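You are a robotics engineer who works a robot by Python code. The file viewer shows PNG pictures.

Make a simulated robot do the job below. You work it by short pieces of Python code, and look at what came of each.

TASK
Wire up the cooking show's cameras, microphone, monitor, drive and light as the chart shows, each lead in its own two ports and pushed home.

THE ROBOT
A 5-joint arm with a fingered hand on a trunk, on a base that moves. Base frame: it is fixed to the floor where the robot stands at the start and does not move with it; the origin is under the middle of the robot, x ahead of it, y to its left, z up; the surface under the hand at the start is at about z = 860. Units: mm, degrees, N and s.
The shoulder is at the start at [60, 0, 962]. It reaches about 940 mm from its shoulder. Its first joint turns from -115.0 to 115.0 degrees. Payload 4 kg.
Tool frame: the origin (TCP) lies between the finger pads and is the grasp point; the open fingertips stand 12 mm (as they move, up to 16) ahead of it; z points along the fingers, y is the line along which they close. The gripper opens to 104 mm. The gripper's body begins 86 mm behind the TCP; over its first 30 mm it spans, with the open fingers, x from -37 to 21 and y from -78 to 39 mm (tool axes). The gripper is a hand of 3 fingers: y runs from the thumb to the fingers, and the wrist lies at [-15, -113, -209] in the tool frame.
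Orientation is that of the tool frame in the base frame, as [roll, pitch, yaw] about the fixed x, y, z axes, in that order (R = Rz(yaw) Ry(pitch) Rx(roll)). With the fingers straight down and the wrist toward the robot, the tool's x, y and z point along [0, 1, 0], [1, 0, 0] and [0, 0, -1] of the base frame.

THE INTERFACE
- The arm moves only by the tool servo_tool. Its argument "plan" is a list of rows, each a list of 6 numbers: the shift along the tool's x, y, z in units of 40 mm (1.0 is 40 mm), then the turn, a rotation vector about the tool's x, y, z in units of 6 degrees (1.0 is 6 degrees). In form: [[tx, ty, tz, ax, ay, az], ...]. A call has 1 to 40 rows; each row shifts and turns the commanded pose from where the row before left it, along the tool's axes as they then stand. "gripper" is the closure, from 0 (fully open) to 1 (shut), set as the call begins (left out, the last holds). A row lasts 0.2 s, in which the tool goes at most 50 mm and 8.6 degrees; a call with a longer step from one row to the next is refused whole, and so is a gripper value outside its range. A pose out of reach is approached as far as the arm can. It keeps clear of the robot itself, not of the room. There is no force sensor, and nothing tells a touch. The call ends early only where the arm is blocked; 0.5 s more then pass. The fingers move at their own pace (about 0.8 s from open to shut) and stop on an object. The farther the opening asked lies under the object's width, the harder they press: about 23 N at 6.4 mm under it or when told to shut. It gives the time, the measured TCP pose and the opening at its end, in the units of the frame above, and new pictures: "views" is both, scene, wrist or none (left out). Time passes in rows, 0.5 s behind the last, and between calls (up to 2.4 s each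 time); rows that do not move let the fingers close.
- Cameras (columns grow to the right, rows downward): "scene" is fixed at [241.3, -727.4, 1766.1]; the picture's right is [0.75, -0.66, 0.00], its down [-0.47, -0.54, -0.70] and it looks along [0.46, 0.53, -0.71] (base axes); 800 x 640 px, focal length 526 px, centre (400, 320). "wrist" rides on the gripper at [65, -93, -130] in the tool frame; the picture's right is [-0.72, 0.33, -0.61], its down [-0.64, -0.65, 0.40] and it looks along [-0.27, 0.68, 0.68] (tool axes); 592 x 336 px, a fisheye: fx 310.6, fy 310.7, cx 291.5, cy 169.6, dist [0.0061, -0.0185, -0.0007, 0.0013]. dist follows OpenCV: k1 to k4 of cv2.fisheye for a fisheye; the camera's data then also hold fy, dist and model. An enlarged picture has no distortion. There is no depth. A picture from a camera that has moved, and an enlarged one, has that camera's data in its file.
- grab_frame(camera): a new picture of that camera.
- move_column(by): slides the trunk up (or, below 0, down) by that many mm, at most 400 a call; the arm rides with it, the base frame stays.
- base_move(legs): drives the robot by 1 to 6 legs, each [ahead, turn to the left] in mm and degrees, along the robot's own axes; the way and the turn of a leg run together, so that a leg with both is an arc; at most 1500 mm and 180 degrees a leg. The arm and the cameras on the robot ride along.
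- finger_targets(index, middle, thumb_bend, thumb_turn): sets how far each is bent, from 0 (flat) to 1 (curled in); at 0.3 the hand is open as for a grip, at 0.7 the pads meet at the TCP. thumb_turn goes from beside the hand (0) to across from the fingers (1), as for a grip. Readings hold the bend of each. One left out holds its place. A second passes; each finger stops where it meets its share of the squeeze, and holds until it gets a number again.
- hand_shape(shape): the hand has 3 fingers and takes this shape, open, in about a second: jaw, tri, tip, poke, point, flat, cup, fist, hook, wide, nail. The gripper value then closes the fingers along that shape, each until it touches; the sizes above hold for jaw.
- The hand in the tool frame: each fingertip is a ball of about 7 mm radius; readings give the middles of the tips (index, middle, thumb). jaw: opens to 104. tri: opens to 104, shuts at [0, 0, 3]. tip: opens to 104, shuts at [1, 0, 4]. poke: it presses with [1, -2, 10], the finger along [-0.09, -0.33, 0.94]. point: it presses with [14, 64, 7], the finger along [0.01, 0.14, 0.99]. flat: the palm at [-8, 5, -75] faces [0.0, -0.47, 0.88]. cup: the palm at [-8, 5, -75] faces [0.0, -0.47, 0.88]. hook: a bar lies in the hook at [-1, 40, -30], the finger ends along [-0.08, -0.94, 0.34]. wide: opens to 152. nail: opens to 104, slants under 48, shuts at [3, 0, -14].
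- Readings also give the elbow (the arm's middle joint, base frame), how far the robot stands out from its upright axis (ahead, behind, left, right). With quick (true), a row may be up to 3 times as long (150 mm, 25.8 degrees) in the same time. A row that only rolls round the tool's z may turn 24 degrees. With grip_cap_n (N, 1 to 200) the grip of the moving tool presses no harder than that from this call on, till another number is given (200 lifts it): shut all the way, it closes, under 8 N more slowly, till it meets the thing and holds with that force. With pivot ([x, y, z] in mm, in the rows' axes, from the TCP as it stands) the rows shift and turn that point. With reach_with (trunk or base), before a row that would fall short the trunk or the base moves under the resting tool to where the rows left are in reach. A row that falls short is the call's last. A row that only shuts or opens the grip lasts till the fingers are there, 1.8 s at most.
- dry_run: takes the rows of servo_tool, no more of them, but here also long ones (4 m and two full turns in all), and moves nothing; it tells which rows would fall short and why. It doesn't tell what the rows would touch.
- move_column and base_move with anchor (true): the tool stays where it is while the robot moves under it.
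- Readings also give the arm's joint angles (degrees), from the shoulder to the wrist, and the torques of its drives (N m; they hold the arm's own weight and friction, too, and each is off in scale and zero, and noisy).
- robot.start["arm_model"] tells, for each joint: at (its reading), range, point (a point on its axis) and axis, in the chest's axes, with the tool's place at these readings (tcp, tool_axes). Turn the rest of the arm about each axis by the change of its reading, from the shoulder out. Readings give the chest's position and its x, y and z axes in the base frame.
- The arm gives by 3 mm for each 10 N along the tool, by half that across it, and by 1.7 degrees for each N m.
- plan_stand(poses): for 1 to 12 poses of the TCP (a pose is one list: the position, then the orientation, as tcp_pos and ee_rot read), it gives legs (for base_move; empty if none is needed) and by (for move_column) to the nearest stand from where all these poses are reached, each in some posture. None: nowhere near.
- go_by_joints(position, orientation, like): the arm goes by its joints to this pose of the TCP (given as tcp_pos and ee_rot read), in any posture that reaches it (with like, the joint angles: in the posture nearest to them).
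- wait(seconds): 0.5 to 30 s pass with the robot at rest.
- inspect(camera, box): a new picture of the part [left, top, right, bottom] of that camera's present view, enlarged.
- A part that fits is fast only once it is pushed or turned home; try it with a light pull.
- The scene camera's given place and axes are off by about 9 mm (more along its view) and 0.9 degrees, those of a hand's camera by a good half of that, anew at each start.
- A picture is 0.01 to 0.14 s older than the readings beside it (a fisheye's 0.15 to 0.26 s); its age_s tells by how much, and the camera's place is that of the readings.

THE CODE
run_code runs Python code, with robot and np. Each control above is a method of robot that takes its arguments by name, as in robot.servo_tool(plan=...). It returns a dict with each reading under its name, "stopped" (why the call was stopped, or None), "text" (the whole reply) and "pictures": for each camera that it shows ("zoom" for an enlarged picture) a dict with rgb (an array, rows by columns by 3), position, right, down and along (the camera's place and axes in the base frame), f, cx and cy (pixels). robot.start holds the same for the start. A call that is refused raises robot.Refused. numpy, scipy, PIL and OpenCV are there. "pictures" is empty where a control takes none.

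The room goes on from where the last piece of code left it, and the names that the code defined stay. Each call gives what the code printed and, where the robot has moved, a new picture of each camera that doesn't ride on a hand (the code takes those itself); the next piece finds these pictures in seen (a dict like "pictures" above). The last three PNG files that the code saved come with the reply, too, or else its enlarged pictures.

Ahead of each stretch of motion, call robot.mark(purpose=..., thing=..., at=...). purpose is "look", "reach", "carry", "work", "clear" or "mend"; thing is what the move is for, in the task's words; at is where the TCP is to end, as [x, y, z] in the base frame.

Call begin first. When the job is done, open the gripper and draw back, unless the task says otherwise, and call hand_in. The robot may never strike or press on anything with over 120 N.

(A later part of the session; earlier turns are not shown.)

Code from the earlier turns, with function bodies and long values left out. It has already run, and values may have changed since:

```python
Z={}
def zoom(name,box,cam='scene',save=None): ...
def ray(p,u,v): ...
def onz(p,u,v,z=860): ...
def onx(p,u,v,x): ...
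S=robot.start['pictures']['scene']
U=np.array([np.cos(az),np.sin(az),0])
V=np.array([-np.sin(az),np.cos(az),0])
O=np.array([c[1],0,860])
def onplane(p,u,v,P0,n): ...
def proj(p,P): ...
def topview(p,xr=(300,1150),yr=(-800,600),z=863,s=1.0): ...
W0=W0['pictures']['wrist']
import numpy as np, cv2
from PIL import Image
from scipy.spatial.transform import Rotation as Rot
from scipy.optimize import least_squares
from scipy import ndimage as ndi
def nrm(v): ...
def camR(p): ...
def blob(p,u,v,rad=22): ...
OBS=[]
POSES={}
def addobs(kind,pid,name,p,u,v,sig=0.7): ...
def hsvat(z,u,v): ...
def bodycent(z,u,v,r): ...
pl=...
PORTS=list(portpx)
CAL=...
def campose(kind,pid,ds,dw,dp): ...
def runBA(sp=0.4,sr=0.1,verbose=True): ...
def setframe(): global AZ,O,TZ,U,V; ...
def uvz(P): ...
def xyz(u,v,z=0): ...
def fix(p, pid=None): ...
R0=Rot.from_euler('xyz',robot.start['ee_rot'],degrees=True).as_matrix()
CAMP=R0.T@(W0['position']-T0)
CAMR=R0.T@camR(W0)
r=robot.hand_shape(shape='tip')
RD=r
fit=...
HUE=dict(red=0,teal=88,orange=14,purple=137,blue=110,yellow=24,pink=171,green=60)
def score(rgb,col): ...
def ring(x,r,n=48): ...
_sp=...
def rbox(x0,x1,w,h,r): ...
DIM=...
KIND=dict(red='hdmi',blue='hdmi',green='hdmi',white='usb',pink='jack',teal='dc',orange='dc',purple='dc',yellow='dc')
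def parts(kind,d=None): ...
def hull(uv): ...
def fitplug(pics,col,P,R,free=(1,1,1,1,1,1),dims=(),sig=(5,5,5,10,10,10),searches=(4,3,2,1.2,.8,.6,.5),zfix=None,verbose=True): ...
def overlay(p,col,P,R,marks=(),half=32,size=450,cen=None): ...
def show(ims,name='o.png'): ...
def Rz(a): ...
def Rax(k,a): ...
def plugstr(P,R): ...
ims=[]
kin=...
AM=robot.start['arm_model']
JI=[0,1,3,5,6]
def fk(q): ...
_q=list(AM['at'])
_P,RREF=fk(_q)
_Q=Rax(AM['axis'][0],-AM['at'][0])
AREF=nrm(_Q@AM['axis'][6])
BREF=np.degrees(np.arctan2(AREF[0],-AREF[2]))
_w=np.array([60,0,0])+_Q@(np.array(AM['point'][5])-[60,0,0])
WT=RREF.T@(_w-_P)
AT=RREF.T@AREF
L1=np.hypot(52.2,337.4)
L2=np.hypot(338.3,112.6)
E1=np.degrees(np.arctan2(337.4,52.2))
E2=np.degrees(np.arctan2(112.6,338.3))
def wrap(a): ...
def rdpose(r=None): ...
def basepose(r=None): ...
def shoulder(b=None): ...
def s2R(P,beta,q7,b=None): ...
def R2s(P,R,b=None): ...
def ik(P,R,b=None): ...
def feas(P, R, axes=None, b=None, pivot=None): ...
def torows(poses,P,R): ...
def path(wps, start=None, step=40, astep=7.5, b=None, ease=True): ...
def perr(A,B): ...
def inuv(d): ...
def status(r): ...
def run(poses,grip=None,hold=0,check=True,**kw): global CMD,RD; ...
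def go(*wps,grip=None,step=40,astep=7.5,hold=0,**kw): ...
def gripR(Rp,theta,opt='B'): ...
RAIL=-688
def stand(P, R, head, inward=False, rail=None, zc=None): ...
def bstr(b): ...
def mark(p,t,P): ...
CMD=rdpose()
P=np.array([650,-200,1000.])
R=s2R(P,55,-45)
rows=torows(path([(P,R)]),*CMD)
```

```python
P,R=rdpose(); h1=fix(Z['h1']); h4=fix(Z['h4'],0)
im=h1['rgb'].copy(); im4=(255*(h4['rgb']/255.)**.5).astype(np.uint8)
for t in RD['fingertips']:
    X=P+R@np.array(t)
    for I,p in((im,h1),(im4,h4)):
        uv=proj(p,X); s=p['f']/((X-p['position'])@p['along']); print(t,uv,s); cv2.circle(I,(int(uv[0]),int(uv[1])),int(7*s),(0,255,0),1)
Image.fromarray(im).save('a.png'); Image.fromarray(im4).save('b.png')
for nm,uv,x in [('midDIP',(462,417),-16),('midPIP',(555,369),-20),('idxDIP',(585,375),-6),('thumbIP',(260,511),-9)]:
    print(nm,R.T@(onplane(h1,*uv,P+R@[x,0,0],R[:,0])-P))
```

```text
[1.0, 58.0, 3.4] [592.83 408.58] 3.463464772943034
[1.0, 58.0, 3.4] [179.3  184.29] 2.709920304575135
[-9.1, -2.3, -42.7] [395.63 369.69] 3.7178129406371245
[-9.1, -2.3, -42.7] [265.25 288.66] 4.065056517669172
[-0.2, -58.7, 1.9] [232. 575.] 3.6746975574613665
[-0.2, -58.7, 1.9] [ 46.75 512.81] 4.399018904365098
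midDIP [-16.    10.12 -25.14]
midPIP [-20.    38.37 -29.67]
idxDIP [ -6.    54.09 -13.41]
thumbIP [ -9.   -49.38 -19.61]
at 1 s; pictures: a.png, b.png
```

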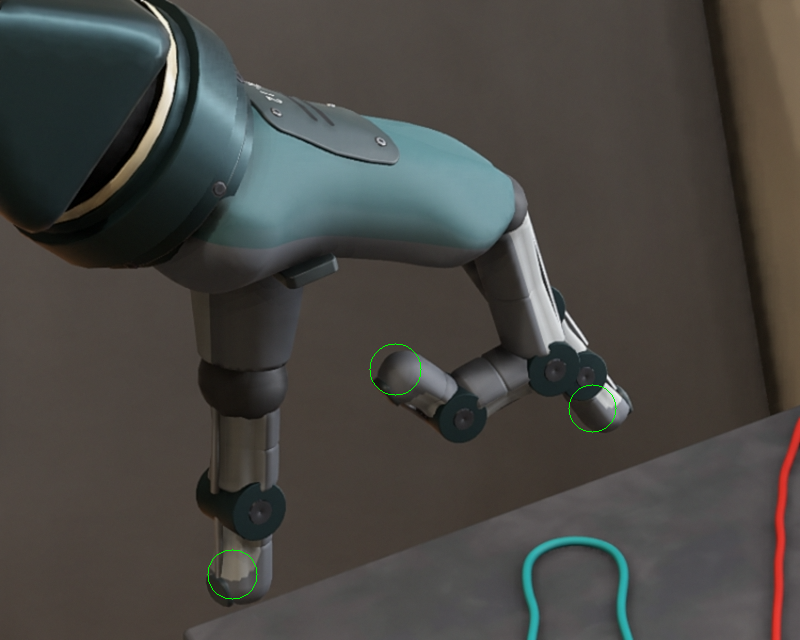

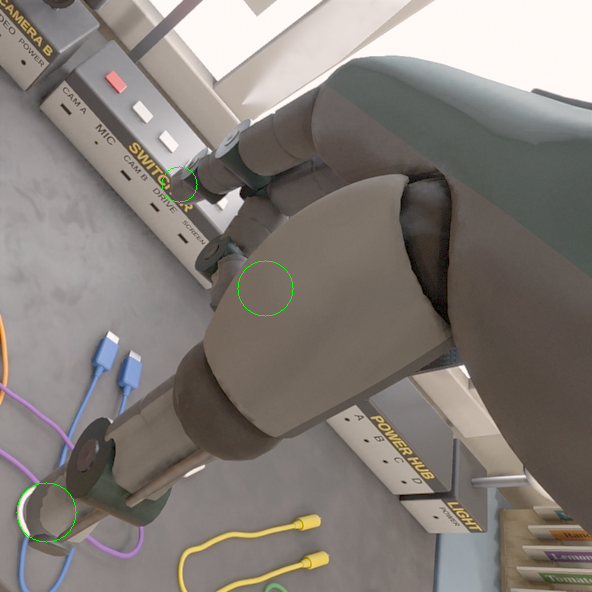

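```python
bs='''
OBST=[(-338,-296,333,374),(-342,-300,-698,-655),(-350,-300,-810,-755),(-360,400,1185,2500)]
def simleg(b,d,a,n=20):
    out=[]
    for t in np.linspace(0,1,n+1)[1:]:
        h=np.radians(b[2]); al=np.radians(a*t); ch=d*t*(np.sinc(al/2/np.pi))
        out.append(np.array([b[0]+ch*np.cos(h+al/2),b[1]+ch*np.sin(h+al/2),b[2]+a*t,b[3]]))
    return out
def simlegs(b,legs):
    out=[b]
    for d,a in legs: out+=simleg(out[-1],d,a)
    return out
_t=np.linspace(0,2*np.pi,72,endpoint=False); _E=np.stack([287*np.cos(_t),327*np.sin(_t),0*_t],1)
def clear(bl):
    m=1e9
    for b in bl:
        q=uvz(np.array([b[0],b[1],0])+_E@Rz(b[2]).T)
        for u0,u1,v0,v1 in OBST: m=min(m,np.hypot(np.maximum(0,np.maximum(u0-q[:,0],q[:,0]-u1)),np.maximum(0,np.maximum(v0-q[:,1],q[:,1]-v1))).min())
    return m
def ride(b0,b1,PR):
    Q=Rz(b1[2]-b0[2]); return np.array([b1[0],b1[1],b1[3]])+Q@(PR[0]-[b0[0],b0[1],b0[3]]),Q@PR[1]
def drive(legs,anchor=False):
    global RD,CMD
    bl=simlegs(basepose(),legs); c=clear(bl)
    if c<12: raise RuntimeError('too close %.0f'%c)
    RD=robot.base_move(legs=[[float(d),float(a)] for d,a in legs],**({'anchor':True} if anchor else {})); old=CMD; CMD=rdpose()
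    print('t %.1f planned'%RD['time'],bstr(bl[-1]),'| got',bstr(basepose()),'| clear %.0f'%c,'tcp',uvz(CMD[0]),'STOP:'+str(RD['stopped']) if RD['stopped'] else '')
    if anchor: print(' tool moved',perr(CMD,old))
    return RD
TH=53; PINCH=17
def graspPose(Pp,Rp,theta=TH,opt='B',back=PINCH,ball=(0.5,0,7),dz=0):
    R=gripR(Rp,theta,opt); return Pp-back*Rp[:,0]+dz*Rp[:,2]-R@np.array(ball),R
'''
open('lib4.py','w').write(bs); exec(bs)
Rp=Rz(AZ+10.4); Pp=xyz(-153.4,-168.2,6)
G=graspPose(Pp,Rp); bt=stand(*G,-90,zc=1080); print(bstr(bt),ik(*G,bt))
b0=basepose(); a=wrap(bt[2]-b0[2])
s=least_squares(lambda x:simlegs(b0,[(x[0],a),(x[1],0)])[-1][:2]-bt[:2],[300,-300]); legs=[(s.x[0],a),(s.x[1],0)]
bl=simlegs(b0,legs); print(legs,clear(bl),[bstr(b) for b in bl[::5]])
print([uvz(ride(b0,b,CMD)[0]).round() for b in bl[::5]])
f2=fix(Z['f2'],0); print('wall',uvz(onz(f2,108,430,0)),uvz(onz(f2,105,580,0)),'blue far corner',uvz(onz(f2,307,531,860)),uvz(onz(f2,108,358,860)))
```

```text
u -688 v 174 head -90.0 z 1080 {'ok': True, 'q': array([-57.07,  39.55, 124.33, -45.16,  65.61]), 'D': 390, 'beta': np.float64(61.3), 'eps': np.float64(-0.0)}
[(np.float64(350.97761825713974), np.float64(-98.59197806444848)), (np.float64(-513.7072704421822), 0)] 65.75826981516353 ['u -922 v -138 head 8.6 z 962', 'u -836 v -144 head -16.1 z 962', 'u -759 v -185 head -40.7 z 962', 'u -707 v -255 head -65.4 z 962', 'u -688 v -340 head -90.0 z 962', 'u -688 v -212 head -90.0 z 962', 'u -688 v -83 head -90.0 z 962', 'u -688 v 45 head -90.0 z 962', 'u -688 v 174 head -90.0 z 962']
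[array([-368.,  -39.,  339.]), array([-290., -285.,  339.]), array([-322., -541.,  339.]), array([-457., -761.,  339.]), array([-672., -904.,  339.]), array([-672., -775.,  339.]), array([-672., -647.,  339.]), array([-672., -518.,  339.]), array([-672., -390.,  339.])]
wall [ -391.11 -2117.64  -863.98] [ -707.84 -2141.42  -863.98] blue far corner [ -366.14 -1447.2     -3.98] [-371.13 -732.36   -3.98]
at 1 s; pictures: none, as the robot has not moved
```

```python
mark('reach','blue lead, first plug',G[0])
RD=robot.move_column(by=115); CMD=rdpose(); print(RD['text'])
drive(legs); print(RD['text'])
```

```text
time: 2.8
tcp_pos: [565.1, 16.7, 1315.8]
ee_rot: [-180.0, -0.1, 90.1]
gripper_width: 103.9
shape: tip
bend: [0.3, 0.93, 0.3, 0.97]
fingertips: [[1.1, 58.3, 2.2], [-8.8, -4.1, -46.7], [-0.2, -60.2, 1.9]]
joint angles: [-0.2, 2.5, 0.0, 75.0, 0.0, 65.5, 0.1]
joint torques: [-0.39, -7.42, 1.17, -5.25, 0.05, -0.39, -0.11]
elbow: [112.5, 2.3, 1412.6]
trunk travel left (down, up): [-590.0, 400.0]
robot x, y, heading: [-0.3, 2.9, 0.1]
stands out: [631.0, 286.0, 326.0, 326.0]
chest position: [0.2, 0.4, 1075.5]
chest axes: [[1.0, 0.0, -0.0002], [0.0, 1.0, -0.0002], [0.0002, 0.0002, 1.0]]
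t 10.2 planned u -688 v 173 head -90.0 z 1076 | got u -683 v 154 head -89.7 z 1076 | clear 66 tcp [-663.38 -409.81  453.82] 
time: 10.2
tcp_pos: [216.3, -306.1, 1317.8]
ee_rot: [180.0, -0.1, -8.3]
gripper_width: 103.9
shape: tip
bend: [0.3, 0.93, 0.3, 0.97]
fingertips: [[1.1, 58.3, 2.2], [-8.8, -4.1, -46.7], [-0.2, -60.2, 1.9]]
joint angles: [-0.2, 2.6, 0.0, 74.7, 0.0, 65.7, 0.1]
joint torques: [-0.33, -8.1, 1.27, -5.0, 0.03, -0.48, -0.09]
elbow: [265.4, 141.5, 1411.4]
trunk travel left (down, up): [-589.0, 401.0]
robot x, y, heading: [283.5, 255.2, -98.5]
stands out: [631.0, 286.0, 326.0, 326.0]
chest position: [281.4, 254.5, 1075.8]
chest axes: [[-0.1448, -0.9895, 0.0003], [0.9895, -0.1448, -0.0001], [0.0001, 0.0003, 1.0]]
cut short: leg 1
at 10 s; pictures: scene
```

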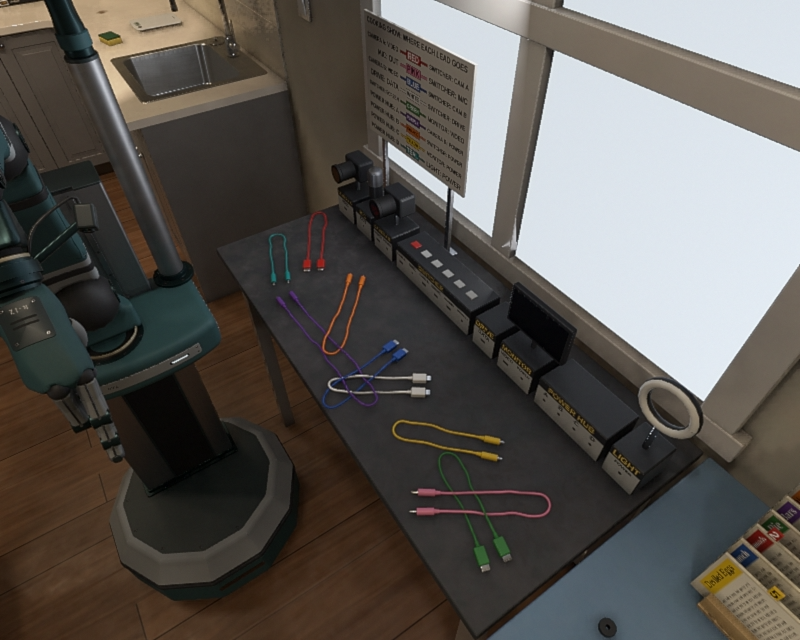

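```python
vs='''
NP=[max(k for k in POSES if k!='tmp')]
def wristcam():
    P,R=rdpose(); q=dict(W0); M=R@CAMR; q.update(position=P+R@CAMP,right=M[:,0],down=M[:,1],along=M[:,2]); return fix(q)
def look(X,cam='wrist',half=None):
    if cam=='wrist':
        c=proj(wristcam(),X); h=half or 50; W_,H_=592,336; hx=hy=h
    else:
        c=proj(fix(S),X); hx=half or 66; hy=hx*.8; W_,H_=800,640
    if not(-5<c[0]<W_+5 and -5<c[1]<H_+5): return None
    cx=np.clip(c[0],hx,W_-hx); cy=np.clip(c[1],hy,H_-hy)
    return robot.inspect(camera=cam,box=[int(cx-hx),int(cy-hy),int(cx+hx),int(cy+hy)])['pictures']['zoom']
PKIND=dict(camA_video='hdmi',mic_out='jack',camB_video='hdmi',camB_power='dc',sw_camA='hdmi',sw_mic='jack',sw_camB='hdmi',sw_drive='usb',sw_screen='hdmi',sw_power='dc',drive_data='usb',mon_video='hdmi',mon_power='dc',hubA='dc',hubB='dc',hubC='dc',hubD='dc',light='dc')
HOLE=dict(hdmi=(15,5.5),usb=(13,5.5),dc=(6.5,6.5),jack=(4.5,4.5))
def holepts(k,X=None):
    X=CAL['L'][k] if X is None else X; w,h=HOLE[PKIND[k]]
    if PKIND[k] in('dc','jack'): t=np.linspace(0,2*np.pi,32,endpoint=False); a,b=np.cos(t)*w/2,np.sin(t)*h/2
    else: a,b=np.array([1,1,-1,-1])*w/2,np.array([1,-1,-1,1])*h/2
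    return X+a[:,None]*V+b[:,None]*np.array([0,0,1.])
USED=set()
def findport(p,k,tol=4):
    q=fix(p); X=CAL['L'][k]; dep=(X-q['position'])@q['along']
    if dep<30: return None
    uv=proj(q,X); s=q['f']/dep; H,W=p['rgb'].shape[:2]; hp=proj(q,holepts(k)); m=np.abs(hp-uv).max()+6
    if not(m<uv[0]<W-m and m<uv[1]<H-m): return None
    A=cv2.contourArea(hp.astype(np.float32))
    if A<12: return None
    b=blob(p,uv[0],uv[1],max(8,m,tol*s*.6))
    if b is None or np.hypot(b[0]-uv[0],b[1]-uv[1])>tol*s or not .7<b[2]/A<1.3: return None
    return b[0],b[1],b[2]/A,(np.array(b[:2])-uv)/s
def survey(ks=None,tol=4,verbose=True):
    NP[0]+=1; pid=NP[0]; done={}; wc=wristcam(); pics=[]
    for k in ks or PORTS:
        if k in done or k in USED: continue
        X=CAL['L'][k]; d=X-wc['position']
        if d@U/np.linalg.norm(d)<.17 or d@wc['along']/np.linalg.norm(d)<.5: continue
        p=look(X)
        if p is None: continue
        pics.append(p)
        for j in PORTS:
            if j in done or j in USED: continue
            b=findport(p,j,tol)
            if b: done[j]=b; addobs('w',pid,j,p,b[0],b[1])
    if verbose:
        for j,b in done.items(): print('  ',j,'area %.2f'%b[2],b[3])
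    return pid,pics
'''
open('lib5.py','w').write(vs); exec(vs)
pid,pics=survey(tol=8)
Image.fromarray(robot.grab_frame(camera='wrist')['pictures']['wrist']['rgb']).save('a.png')
```

```text
light area 0.72 [ 3.18 -5.64]
at 10 s; pictures: a.png
```

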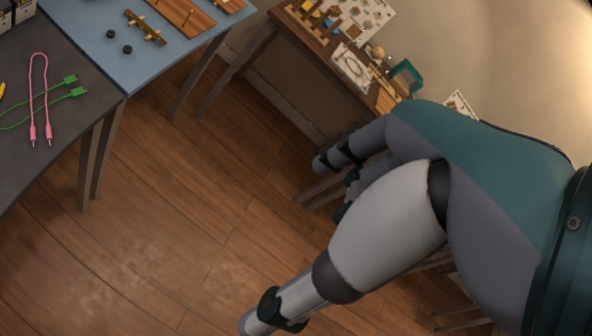

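```python
print(len(pics))
Z['x0']=pics[0]; Image.fromarray(pics[0]['rgb']).save('x0.png')
zoom('x1',[0,55,110,165],'wrist'); zoom('x2',[40,90,340,250],'wrist')
```

```text
1
at 10 s; pictures: x0.png, x1.png, x2.png
```

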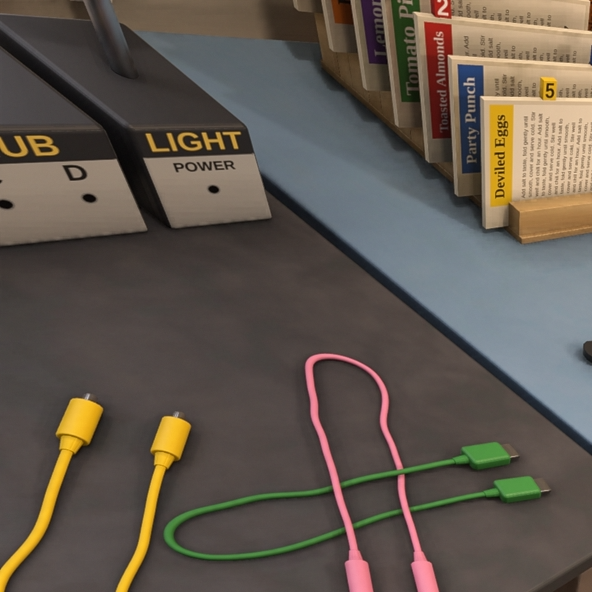

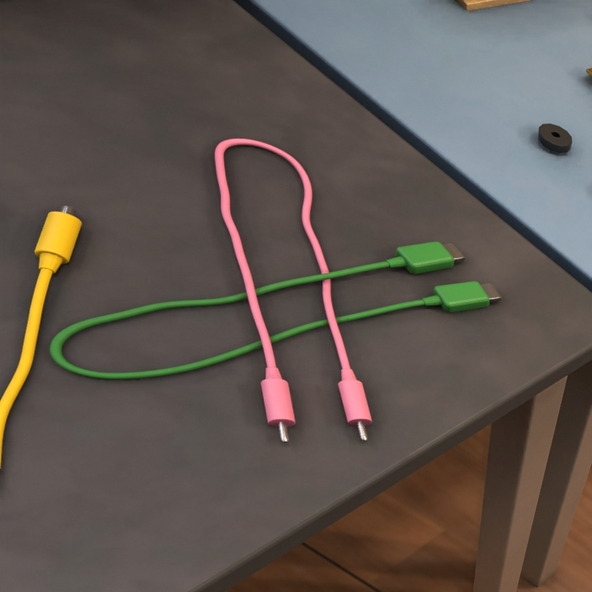

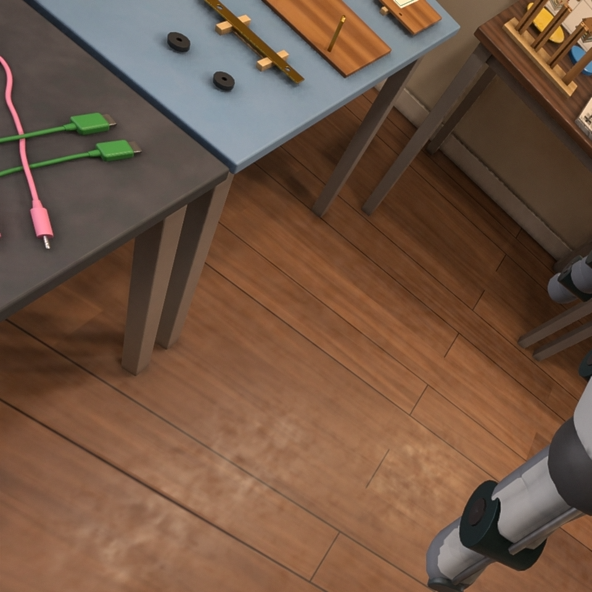

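```python
b=blob(Z['x0'],89,198,9); print(b); addobs('w',pid,'hubD',Z['x0'],b[0],b[1])
for k,(a,b) in {'pk1':(('l4',165,108),('x1',278,402)),'pk2':(('l4',157,225),('x1',355,402)),'gr1':(('l4',502,500),('x1',462,296)),'gr2':(('l4',625,440),('x1',426,258)),'ye2':(('l3',643,317),('x1',58,238))}.items():
    ca=bodycent(*a,14); cb=bodycent(*b,8); print(k,np.round(ca,1),np.round(cb,1))
    addobs('s',None,'P_'+k,Z[a[0]],*ca,2.5); addobs('w',pid,'P_'+k,Z[b[0]],*cb,2.0)
runBA()
x2=fix(Z['x2'],pid); print('legs',[uvz(onz(x2,*uv,0)).round() for uv in [(123,368),(137,374),(168,347),(320,215),(368,213),(523,347)]])
pics=[fix(Z['l2']),fix(Z['w5'],0)]; Rp=Rz(AZ+10.4); Pp=CAL['L']['P_blue1']+15.5*Rp[:,0]
Pp,Rp=fitplug(pics,'blue',Pp,Rp,free=(1,1,1,0,0,1)); print(plugstr(Pp,Rp))
G=graspPose(Pp,Rp); print(ik(*G))
G=feas(*G,axes=[[0,0,1]]); pre=feas(G[0]-45*Rp[:,0]+[0,0,45],G[1],axes=[[0,0,1]])
ps=path([pre]); print(len(ps),[uvz(p[0]).round() for p in ps[::3]],[ik(*p)['q'].round() for p in ps[::4]])
print(robot.dry_run(plan=torows(ps,*CMD))['text'])
```

```text
(np.float64(89.42728383745799), np.float64(198.2970058050718), np.float64(95.7017543859649))
pk1 [169.6 107.7] [277.3 398.2]
pk2 [163.4 224.3] [354.1 398.9]
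gr1 [499.3 496.5] [461.4 296.2]
gr2 [622.4 439.7] [424.7 257.1]
ye2 [638.8 315.5] [ 57.1 241.3]
ds [ 2.37  6.83 -3.09 -0.69  0.24  0.9 ] +- [3.94 3.57 6.11 0.16 0.2  0.24]
dw [-3.66 -0.68 -3.04 -0.   -0.64  0.09] +- [2.29 2.31 2.39 0.23 0.18 0.19]
line [926.82  -8.63 893.7  863.02] +- [4.52 0.27 3.35 3.31] rms 3.7577818294111287 n 65
   ('w', 1, 'light') [29.69 30.73] [16.5  17.08]
   ('w', 1, 'hubD') [-1.58 -0.78] [-0.79 -0.39]
   ('w', 1, 'P_ye2') [ 0.51 -1.27] [ 0.62 -1.53]
   ('w', 0, 'P_blue2') [-0.67 -0.22] [-0.48 -0.16]
legs [array([-304., -661., -863.]), array([-336., -666., -863.]), array([-336., -758., -863.]), array([ -334., -1400.,  -863.]), array([ -441., -1552.,  -863.]), array([-1266., -1547.,  -863.])]
 fit blue n [81, 81] inl [66, 55] med [0.2, 0.2] d [ 0.74  0.32 -0.87  0.    0.   -0.06] sd [0.13 0.06 0.1  0.47]
uvz [-152.83 -165.73    5.28] az 10.3 pitch 0.0 roll 0.0
{'ok': True, 'q': array([-58.67,  37.73, 128.46, -47.45,  66.55]), 'D': 369, 'beta': np.float64(61.3), 'eps': np.float64(-1.72)}
18 [array([-644., -402.,  443.]), array([-566., -361.,  371.]), array([-488., -320.,  300.]), array([-409., -278.,  228.]), array([-331., -237.,  157.]), array([-253., -196.,   85.])] [array([-2.,  0., 80., 62.,  2.]), array([-14., -12., 111.,  38.,  18.]), array([-28., -13., 131.,  13.,  33.]), array([-41.,   0., 141., -16.,  49.]), array([-54.,  25., 137., -43.,  64.])]
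every row is in reach
fingertips at the last pose, as now bent (base frame): [[684.0, -201.0, 917.0], [640.0, -139.0, 938.0], [684.0, -83.0, 916.0]]
at 10 s; pictures: scene
```

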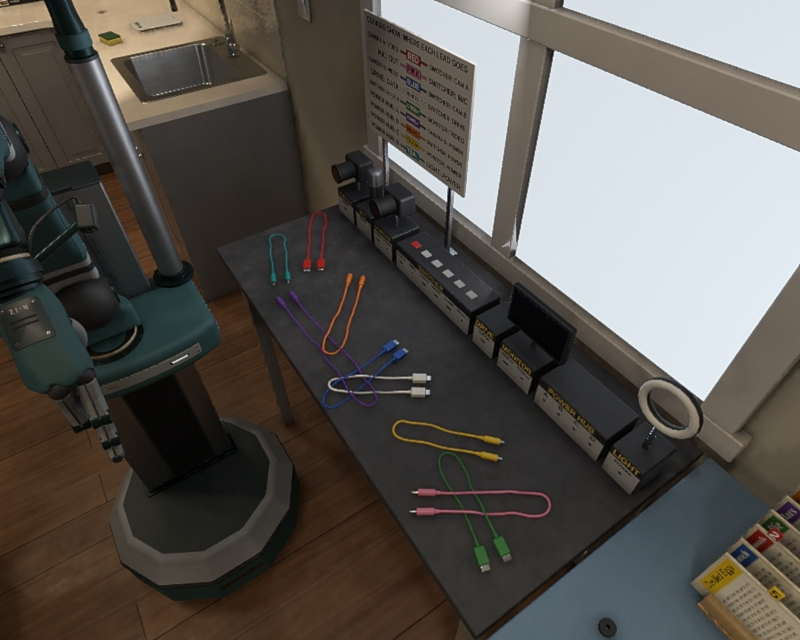

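```python
OBS[:]=[o for o in OBS if not(o[1]==1 and o[2]=='light')]
b=blob(Z['x0'],213,189,7); addobs('w',1,'light',Z['x0'],b[0],b[1]); runBA()
pics=[fix(Z['l2']),fix(Z['w5'],0)]; Pp=CAL['L']['P_blue1']+15.5*Rp[:,0]
Pp,Rp=fitplug(pics,'blue',Pp,Rp,free=(1,1,1,0,0,1)); print(plugstr(Pp,Rp))
G=feas(*graspPose(Pp,Rp),axes=[[0,0,1]]); pre=feas(G[0]-35*Rp[:,0]+[0,0,35],G[1],axes=[[0,0,1]])
Pv=xyz(-370,-340,230); via=(Pv,s2R(Pv,52,40))
mark('reach','blue lead, first plug',G[0])
go(via,pre,grip=0.76,step=45); print(RD['text'])
pid,pics=survey(tol=6)
a=look(Pp-20*Rp[:,0],half=70); b=look(Pp,'scene'); Z['a']=a; Z['b']=b
Image.fromarray(a['rgb']).save('a.png'); Image.fromarray(b['rgb']).save('b.png')
Image.fromarray(robot.grab_frame(camera='wrist')['pictures']['wrist']['rgb']).save('c.png')
```

```text
ds [ 2.45  7.22 -4.54 -0.65  0.28  0.9 ] +- [3.94 3.56 6.07 0.16 0.2  0.24]
dw [-3.87 -0.35 -3.42  0.11 -0.57  0.11] +- [2.28 2.29 2.38 0.22 0.18 0.19]
line [928.03  -8.67 893.98 863.15] +- [4.5  0.27 3.35 3.31] rms 0.2172451161691307 n 65
   ('w', 1, 'P_ye2') [ 0.56 -1.19] [ 0.68 -1.43]
   ('s', None, 'P_blue2') [0.36 0.58] [0.26 0.41]
   ('w', 0, 'P_blue2') [-0.57 -0.26] [-0.41 -0.19]
   ('s', None, 'P_ye2') [-0.5  -0.46] [-0.38 -0.36]
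 fit blue n [81, 81] inl [66, 57] med [0.18, 0.18] d [ 0.76  0.34 -0.94  0.    0.    0.09] sd [0.13 0.06 0.1  0.46]
uvz [-153.07 -166.18    5.17] az 10.5 pitch 0.0 roll 0.0
t 13.7 tcp uvz [-208.52 -175.12   42.85] err [ 1.48  1.58 -1.14] [-0.1  -0.12  0.15] w 25.7 chest z 1075.8 
time: 13.7
tcp_pos: [695.5, -141.7, 906.0]
ee_rot: [179.8, -53.1, 0.8]
gripper_width: 25.7
shape: tip
bend: [0.6, 0.93, 0.6, 1.0]
fingertips: [[0.8, 18.4, 4.8], [-8.8, -4.1, -46.7], [-0.5, -20.4, 3.0]]
joint angles: [-55.6, 29.9, 0.0, 134.6, 0.0, -45.8, 65.6]
joint torques: [-0.93, -10.99, 1.49, -2.71, 0.05, -0.67, -0.1]
elbow: [419.3, 60.6, 1351.5]
joints allow a turn about the tool's z of: [0.0, 0.0]
trunk travel left (down, up): [-589.0, 401.0]
robot x, y, heading: [283.5, 255.2, -98.5]
stands out: [387.0, 286.0, 485.0, 326.0]
chest position: [281.6, 254.2, 1075.8]
chest axes: [[-0.1449, -0.9894, 0.0], [0.9894, -0.1449, -0.0003], [0.0002, -0.0001, 1.0]]
at 14 s; pictures: scene, a.png, b.png, c.png
```

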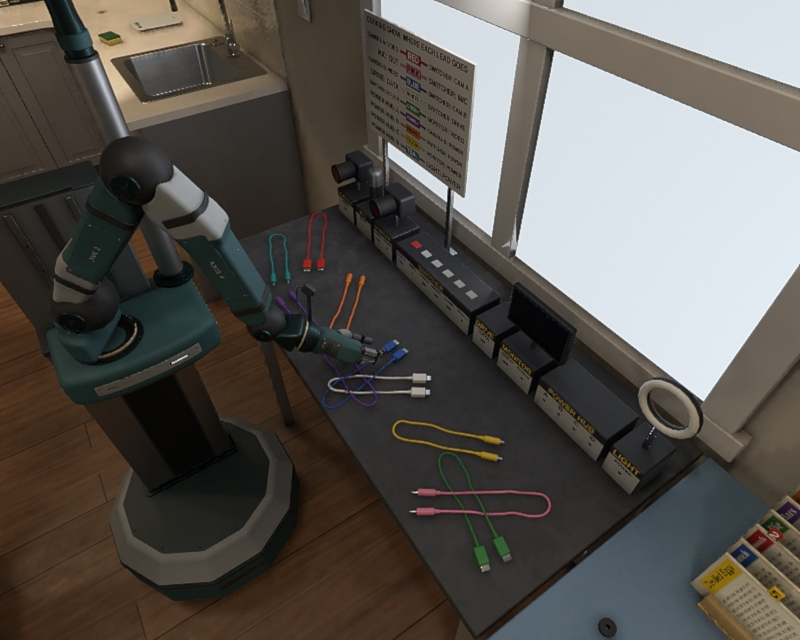

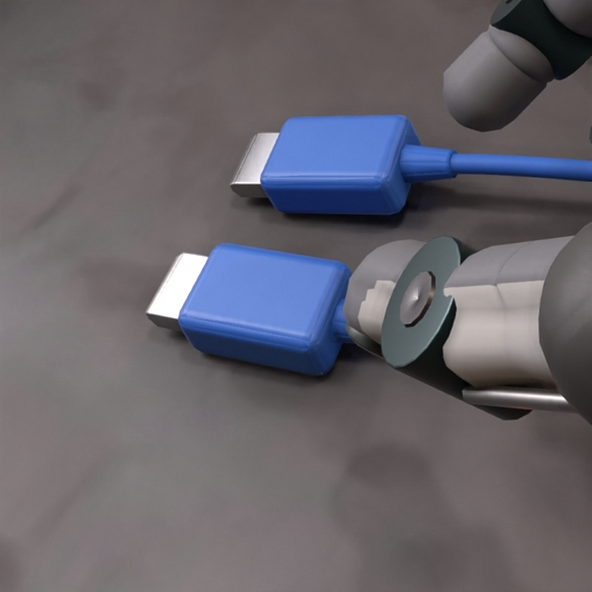

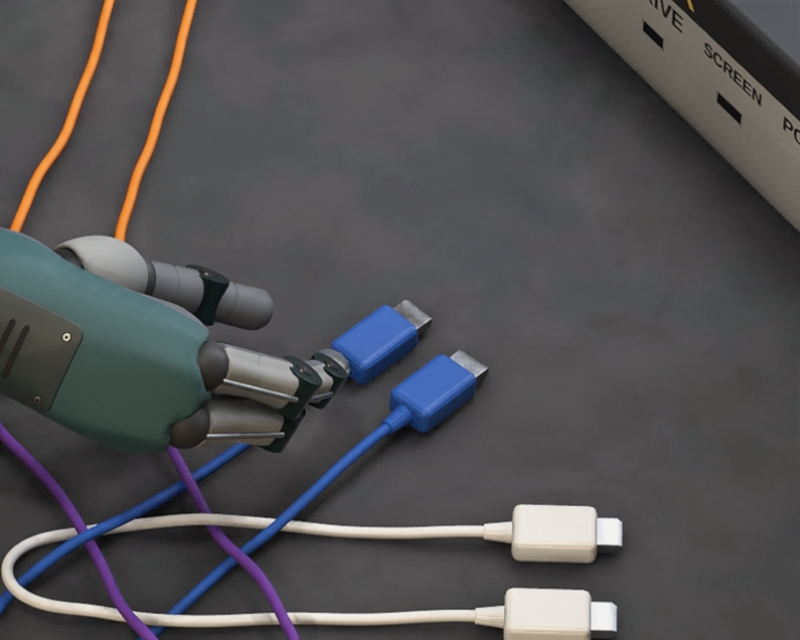

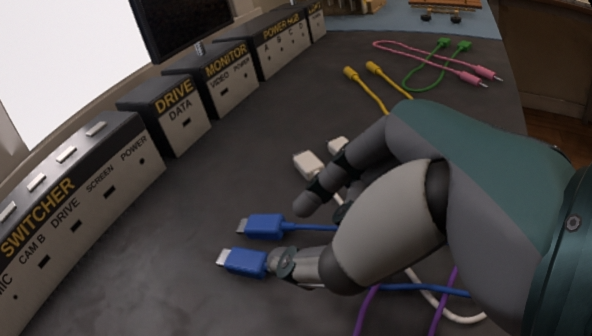

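```python
ims=[]
for p in pics[:6]:
    q=fix(p); im=p['rgb'].copy()
    for k in PORTS:
        if (CAL['L'][k]-q['position'])@q['along']<30: continue
        hp=proj(q,holepts(k)); c=hp.mean(0)
        if 10<c[0]<580 and 10<c[1]<580:
            cv2.polylines(im,[hp.astype(np.int32)],True,(0,255,0)); b=blob(p,c[0],c[1],30); print(k,c,np.round(b,1),cv2.contourArea(hp.astype(np.float32)))
    ims.append(cv2.resize(im,(400,400)))
print(len(pics)); show(ims[:3],'a.png')
```

```text
sw_mic [214.52 288.64] [194.4 312.  269.3] 257.7363908488769
sw_camB [394.56 150.35] [378.9 169.1 908. ] 853.3908215521369
sw_drive [531.01  45.6 ] [518.2  61.3 530.7] 497.1538818900299
sw_mic [155.36 414.12] [132.4 440.8 347.1] 333.9216513945721
sw_camB [360.3  256.71] [ 342.4  278.1 1173.2] 1105.6463176831603
sw_drive [515.61 137.48] [501.  155.4 687. ] 644.1084525750484
sw_camB [142.86 436.42] [ 120.7  464.2 2057.8] 2114.56881658535
sw_drive [357.65 271.53] [ 337.4  296.3 1297.7] 1231.8697787721176
sw_screen [524.62 143.33] [ 507.2  164.9 1052. ] 1001.6051403174642
sw_drive [124.34 461.98] [  99.6  492.1 2027. ] 2034.2504000271438
sw_screen [338.9  297.25] [ 316.1  324.5 1711. ] 1654.0005898531526
sw_power [511.31 164.91] [491.2 189.1 497. ] 482.95798755274154
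sw_screen [132.28 464.28] [ 108.1  494.  2131.2] 2177.1689777340507
sw_power [330.08 312.45] [307.2 340.  643.3] 635.7200634190813
drive_data [562.49 133.94] [541.9 158.3 960.1] 908.5607876125723
sw_power [ 68.07 525.76] [ 43.1 556.9 772.8] 770.1854267187882
drive_data [323.87 329.27] [ 301.8  356.6 1156. ] 1100.735900435131
mon_video [520.58 178.24] [500.7 202.7 925.9] 881.5034132283181
13
at 14 s; pictures: a.png
```

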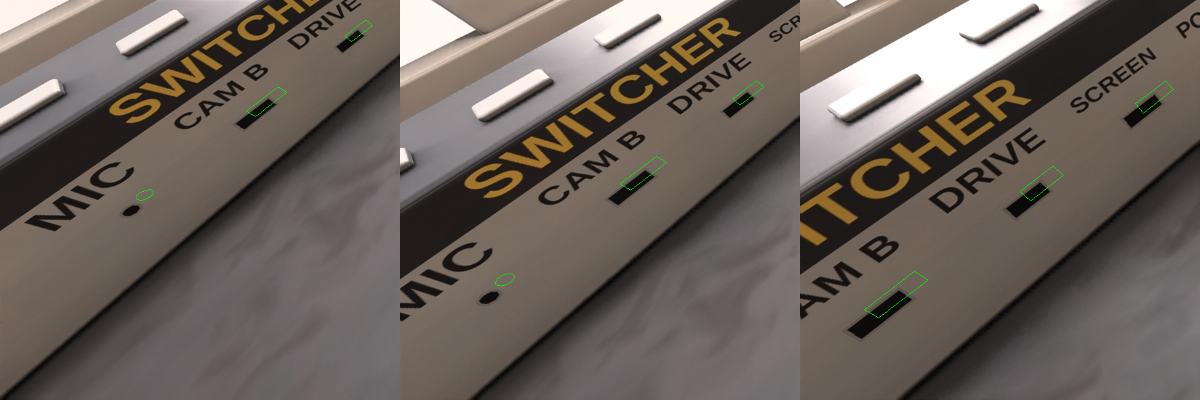

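```python
done={}
for p in pics:
    for j in PORTS:
        if j in done: continue
        b=findport(p,j,11)
        if b: done[j]=b; addobs('w',pid,j,p,b[0],b[1]); print(j,round(b[2],2),b[3])
runBA()
def plugmark(name,col,p,kind,pid_,P,R,sig=0.8,srch=(5,4,3,2,1.2,.8,.6,.5)):
    q=fix(p,pid_); P2,R2=fitplug([q],col,P,R,free=(1,1,1,0,0,1),searches=srch,sig=(8,8,3,10,10,5)); uv=proj(q,P2-15*R2[:,0])
    OBS[:]=[o for o in OBS if not(o[0]==kind and o[1]==pid_ and o[2]==name)]; addobs(kind,pid_,name,p,uv[0],uv[1],max(sig,.15*q['f']/((P2-q['position'])@q['along']))); return overlay(q,col,P2,R2,size=300)
ims=[]
for nm in('blue1','blue2'):
    R=Rz(AZ+10.4); P=CAL['L']['P_'+nm]+15.5*R[:,0]
    ims.append(np.concatenate([plugmark('P_'+nm,'blue',Z['l2'],'s',None,P,R),plugmark('P_'+nm,'blue',Z['w5'],'w',0,P,R),plugmark('P_'+nm,'blue',Z['a'],'w',pid,P,R)],1))
Image.fromarray(np.concatenate(ims,0)).save('a.png'); runBA()
```

```text
sw_mic 1.06 [-6.22  7.21]
sw_camB 1.06 [-5.83  6.86]
sw_drive 1.07 [-5.36  6.5 ]
sw_screen 1.05 [-5.21  6.38]
sw_power 1.03 [-5.09  6.1 ]
drive_data 1.06 [-5.27  6.21]
mon_video 1.05 [-5.21  6.37]
mon_power 1.04 [-5.54  6.31]
hubA 1.05 [-5.79  6.52]
hubB 1.05 [-5.83  6.71]
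hubC 1.06 [-6.01  6.82]
ds [ 7.54  4.04 -6.65 -0.62  0.06  0.6 ] +- [2.46 3.14 2.45 0.14 0.13 0.14]
dw [-3.99 -3.76 -4.69  0.29 -0.71 -0.08] +- [0.98 0.89 1.64 0.09 0.12 0.1 ]
line [931.19  -8.3  894.03 862.97] +- [1.74 0.13 1.59 1.73] rms 0.2290882032239621 n 76
   ('w', 1, 'P_ye2') [ 0.5  -0.97] [ 0.61 -1.18]
   ('w', 1, 'P_pk1') [0.45 0.76] [0.58 0.98]
   ('w', 0, 'P_blue2') [-0.6  -0.23] [-0.44 -0.16]
   ('s', None, 'P_blue2') [0.39 0.54] [0.28 0.39]
 fit blue n [81] inl [77] med [0.1] d [ 1.8   1.88 -3.31  0.    0.    0.4 ] sd [1.38 1.55 2.4  0.56]
 fit blue n [81] inl [78] med [0.04] d [ 2.84 -1.51 -4.54  0.    0.    0.1 ] sd [0.97 0.89 1.76 0.49]
 fit blue n [74] inl [73] med [0.02] d [ 2.19 -1.   -4.47  0.    0.   -0.  ] sd [0.27 0.23 0.43 0.26]
 fit blue n [81] inl [66] med [0.06] d [ 1.66  1.27 -2.04  0.    0.    0.88] sd [1.41 1.53 2.51 0.58]
 fit blue n [82] inl [66] med [0.07] d [ 2.16 -1.66 -2.65  0.    0.    7.14] sd [1.04 1.13 1.96 0.58]
 fit blue n [77] inl [66] med [0.04] d [ 2.57 -2.57 -4.22  0.    0.    8.44] sd [0.31 0.44 0.58 0.35]
ds [ 6.73  5.27 -7.14 -0.56  0.12  0.57] +- [2.26 3.01 2.31 0.13 0.12 0.12]
dw [-4.93 -3.8  -4.9   0.3  -0.63 -0.08] +- [0.78 0.78 1.62 0.09 0.1  0.09]
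line [931.98  -8.33 893.85 862.1 ] +- [1.58 0.12 1.57 1.62] rms 0.24561338577070588 n 78
   ('w', 1, 'P_pk1') [0.46 1.01] [0.6  1.32]
   ('w', 1, 'P_pk2') [0.32 0.79] [0.44 1.09]
   ('w', 0, 'P_blue1') [-0.76  0.3 ] [-0.22  0.09]
   ('w', 1, 'P_ye2') [ 0.39 -0.75] [ 0.48 -0.91]
at 14 s; pictures: a.png
```

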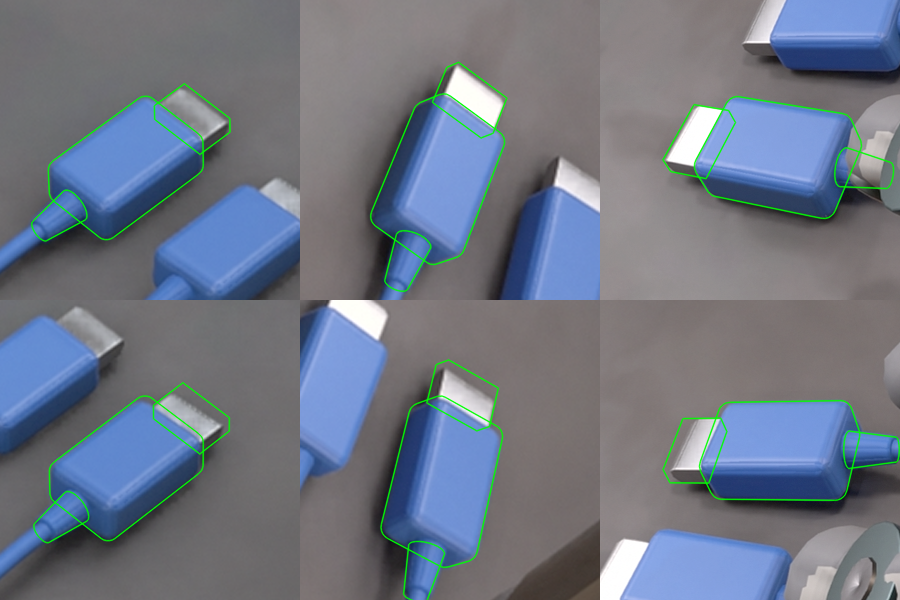

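```python
HOLE=dict(hdmi=(15.1,5.7),usb=(13.1,5.7),dc=(6.65,6.65),jack=(4.65,4.65))
pics3=[fix(Z['l2']),fix(Z['w5'],0),fix(Z['a'],pid)]; ims=[]; PL={}
for nm in('blue1','blue2'):
    R=Rz(AZ+10.4); P=CAL['L']['P_'+nm]+15*R[:,0]
    P,R=fitplug(pics3,'blue',P,R,dims=('L','W','H','r'),sig=(5,5,5,30,10,10),searches=(4,3,2,2,1.2,1,.8,.6,.5,.5)); print(plugstr(P,R)); PL[nm]=(P,R)
    ims.append(np.concatenate([overlay(q,'blue',P,R,size=400,half=28) for q in pics3],1))
Image.fromarray(np.concatenate(ims,0)).save('a.png')
```

```text
fit blue n [80, 81, 74] inl [80, 77, 74] med [0.03, 0.16, 0.04] d [ 0.43 -0.03 -0.1   1.68 -0.27  0.03 30.71 19.22 13.14  3.86] sd [0.25 0.03 0.06 1.62 0.5  0.27 0.39 0.29 0.39 0.41]
uvz [-153.79 -161.68    5.42] az 10.4 pitch 0.3 roll 1.7
 fit blue n [79, 81, 81] inl [78, 80, 79] med [0.05, 0.15, 0.05] d [-0.09  0.05  0.11  2.58  5.52  3.79 30.58 19.32 13.06  3.77] sd [0.24 0.04 0.06 1.3  0.45 0.34 0.38 0.3  0.41 0.44]
uvz [-149.73 -193.76    5.31] az 14.3 pitch -5.4 roll 2.8
at 14 s; pictures: a.png
```

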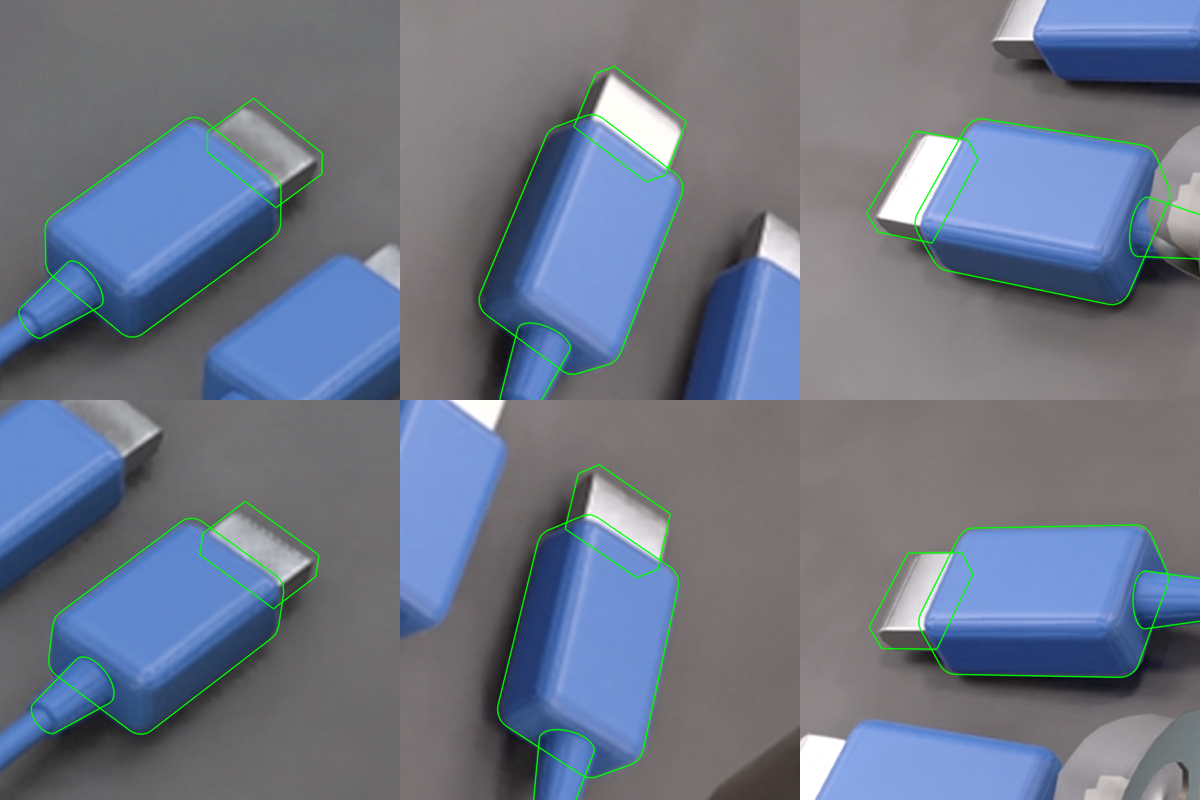

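```python
DIM['hdmi'].update(W=19,H=12.2,L=30,r=2.8,tl=8.5); DIM['usb'].update(W=19,H=12.2,L=30,r=2.8)
def tipsview(p,size=560,half=38):
    P,R=rdpose(); c=P+R@[0,0,0]; s=p['f']/((c-p['position'])@p['along']); cc=proj(p,c); k=size/(2*half*s)
    A=np.array([[k,0,size/2-k*(cc[0]-.5)-.5],[0,k,size/2-k*(cc[1]-.5)-.5]]); im=cv2.warpAffine(p['rgb'],A,(size,size),flags=cv2.INTER_CUBIC); im=(255*(im/255.)**.6).astype(np.uint8)
    for t in (RD['fingertips'][0],RD['fingertips'][2]):
        X=P+R@np.array(t); uv=(proj(p,X)-cc)*k+size/2; ss=p['f']/((X-p['position'])@p['along'])*k; cv2.circle(im,(int(uv[0]),int(uv[1])),int(7*ss),(0,255,0),1,cv2.LINE_AA)
    return im
a=look(CMD[0],half=75)
show([tipsview(fix(a,pid)),tipsview(fix(Z['b']))])
```

```text
at 14 s; pictures: o.png
```

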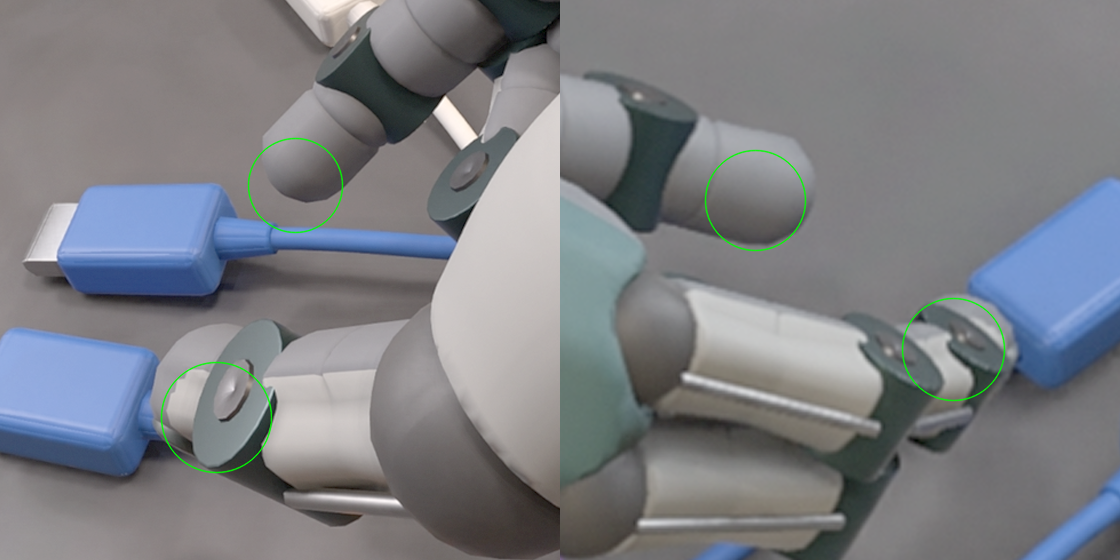

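```python
TIPOBS=[]
def addtip(kind,pid_,p,Xt,uv,PR,sig=0.8): TIPOBS.append((kind,pid_,np.array(Xt,float),PR,np.array([(uv[0]-p['cx'])/p['f'],(uv[1]-p['cy'])/p['f']]),sig))
def extra_res(ds,dw,ln,dp):
    out=[]
    for kind,pid_,Xt,(P,R),ob,sig in TIPOBS:
        X=P+R@Xt; e=dp.get(pid_)
        if e is not None: X=P+Rot.from_rotvec(np.radians(e[3:])).as_matrix()@(X-P)+e[:3]
        C,M=campose(kind,pid_,ds,dw,dp); c=M.T@(X-C); out+=list((c[:2]-ob*c[2])/sig)
    return np.array(out)
def unview(p,uv,size=560,half=38):
    c=rdpose()[0]; s=p['f']/((c-p['position'])@p['along']); k=size/(2*half*s); return (np.array(uv)-size/2)/k+proj(p,c)
ft=RD['fingertips']; qa=fix(a,pid); qb=fix(Z['b'])
addtip('w',pid,a,ft[0],unview(qa,(310,157)),rdpose()); addtip('w',pid,a,ft[2],unview(qa,(217,392)),rdpose(),1.0)
addtip('s',pid,Z['b'],ft[2],unview(qb,(756-560,183)),rdpose(),1.0); addtip('s',pid,Z['b'],ft[0],unview(qb,(967-560,343)),rdpose(),1.0)
PR0=(np.array([564.2,16.6,1203.4]),R0)
addtip('s',0,Z['h1'],[1.0,58,3.4],(605,408),PR0,1.2); addtip('s',0,Z['h1'],[-9.1,-2.3,-42.7],(404,376),PR0,1.2); addtip('s',0,Z['h1'],[-.2,-59.5,1.9],(241,573),PR0,1.2)
addtip('w',0,Z['h4'],[1.0,58,3.4],(190,180),PR0,1.2)
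for sp,sr in((0.4,.1),(1.0,.15)):
    runBA(sp,sr); print(CAL['dp']); print(extra_res(CAL['ds'],CAL['dw'],CAL['line'],CAL['dp']))
show([tipsview(fix(a)),tipsview(fix(Z['b']))])
```

```text
ds [ 8.59  5.4  -5.08 -0.63  0.05  0.55] +- [2.   1.79 1.84 0.09 0.11 0.08]
dw [-5.15 -1.15 -2.61  0.37 -0.71 -0.09] +- [0.51 0.51 0.78 0.08 0.09 0.09]
line [932.22  -8.24 891.19 859.66] +- [0.93 0.11 0.79 0.77] rms 0.28790081462768197 n 78
   ('w', 1, 'P_ye2') [ 0.4  -1.21] [ 0.49 -1.47]
   ('w', 0, 'P_blue1') [-1.14 -0.55] [-0.33 -0.16]
   ('w', 0, 'P_blue2') [-1.07 -0.74] [-0.31 -0.21]
   ('w', 2, 'P_blue1') [ 0.24 -0.68] [ 0.04 -0.1 ]
{0: array([ 0.07,  0.75, -0.18, -0.03, -0.08,  0.06]), 1: array([ 0.22,  0.13,  0.08,  0.03, -0.16,  0.17]), 2: array([-0.31, -0.83,  0.11,  0.15,  0.09, -0.1 ])}
[-1.78  2.48  0.32  1.28 -0.41  1.37 -2.15  0.1   0.05  0.05  0.95 -1.47  0.41  0.45 -0.44  2.4 ]
ds [ 6.92  5.04 -6.12 -0.69  0.13  0.66] +- [2.41 2.04 2.84 0.11 0.13 0.12]
dw [-5.63 -0.11 -2.45  0.34 -0.57 -0.02] +- [0.58 0.62 0.9  0.11 0.12 0.12]
line [932.26  -8.35 890.61 859.28] +- [1.41 0.14 1.18 1.11] rms 0.22922772243829723 n 78
   ('w', 1, 'P_ye2') [ 0.4 -1.2] [ 0.49 -1.46]
   ('s', None, 'P_red2') [-0.02  0.68] [-0.02  0.59]
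   ('s', None, 'P_red1') [-0.01  0.56] [-0.01  0.49]
   ('s', None, 'P_ye2') [-0.52 -0.29] [-0.4  -0.22]
{0: array([ 0.31,  1.84, -0.89, -0.03, -0.1 ,  0.03]), 1: array([ 0.53,  0.33,  0.28,  0.02, -0.18,  0.17]), 2: array([-0.89, -1.93,  0.71,  0.12,  0.07, -0.07])}
[-1.72  1.05  0.45  0.19 -0.08  1.18 -1.73 -0.15 -0.21  0.    0.83 -1.4   0.43  0.5  -0.47  1.41]
at 14 s; pictures: o.png
```

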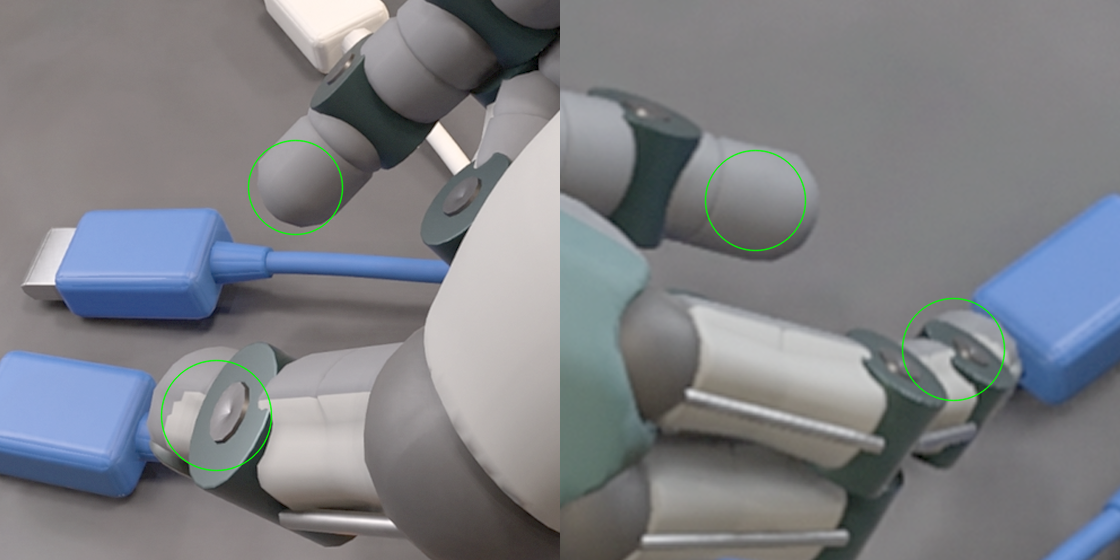

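```python
src=open('lib1.py').read().replace('(ln[3]-860)/4','(ln[3]-860)/1').replace('sp=0.4,sr=0.1','sp=1.0,sr=0.15'); _c=CAL; exec(src); CAL=_c; open('lib1.py','w').write(src); runBA(verbose=False)
wk='''
OFF=[np.zeros(3),np.eye(3)]
def truepose(pid):
    P,R=rdpose(); e=CAL['dp'].get(pid,np.zeros(6)); return P+e[:3],Rot.from_rotvec(np.radians(e[3:])).as_matrix()@R
def setoff(pid):
    P,R=truepose(pid); OFF[0]=P-CMD[0]; OFF[1]=R@CMD[1].T; print('off',inuv(OFF[0]),np.degrees(Rot.from_matrix(OFF[1]).as_rotvec()))
def W2C(P,R): return P-OFF[0],OFF[1].T@R
def C2W(P,R): return P+OFF[0],OFF[1]@R
def ballmid(): f=np.array(RD['fingertips']); return (f[0]+f[2])/2
'''
open('lib6.py','w').write(wk); exec(wk); setoff(pid)
pics2=[fix(Z['a'],pid),fix(Z['l2'])]
for nm in PL:
    R=PL[nm][1]; PL[nm]=fitplug(pics2,'blue',CAL['L']['P_'+nm]+15*R[:,0],R,sig=(5,5,5,2,10,10)); print(plugstr(*PL[nm]))
Pp,Rp=PL['blue1']; azp=np.degrees(np.arctan2(Rp[1,0],Rp[0,0])); Rp=Rz(azp); Pp=Pp.copy(); Pp[2]=TZ+6.1
c2=PL['blue2'][0]-18*PL['blue2'][1][:,0]; print('neighbour',Rp.T@(c2-Pp))
bm=ballmid(); print(bm)
G=graspPose(Pp+1.9*Rp[:,1],Rp,ball=(bm[0],0,bm[2]),dz=1.3); G=W2C(*G); G=feas(*G,axes=[[0,0,1]]); print(ik(*G))
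via=(G[0]-23*Rp[:,0]+[0,0,3.5],G[1])
go(via,G,step=14)
a=look(CMD[0],half=70); b=look(CMD[0],'scene'); show([tipsview(fix(a)),tipsview(fix(b))])
```

```text
off [ 0.86 -0.44 -0.21] [-0.   -0.03  0.07]
 fit blue n [75, 80] inl [69, 78] med [0.11, 0.08] d [ 0.04 -0.07 -0.18  0.63  0.4   0.01] sd [0.08 0.04 0.07 1.2  0.5  0.31]
uvz [-154.2  -162.5     5.09] az 10.5 pitch -0.1 roll 2.3
 fit blue n [80, 80] inl [75, 75] med [0.03, 0.04] d [-0.34  0.05  0.05  0.5   0.12 -0.07] sd [0.08 0.04 0.05 0.73 0.38 0.32]
uvz [-149.99 -194.51    5.05] az 14.3 pitch -5.6 roll 3.3
neighbour [-19.55 -33.44   0.69]
[ 0.15 -1.    3.9 ]
{'ok': True, 'q': array([-58.8 ,  38.37, 127.75, -47.37,  65.58]), 'D': 373, 'beta': np.float64(61.2), 'eps': np.float64(0.0)}
t 15.3 tcp uvz [-177.22 -163.29   10.43] err [-1.95  0.57  0.6 ] [-0.29 -0.1   0.19] w 26.0 chest z 1075.9
at 15 s; pictures: scene, o.png
```

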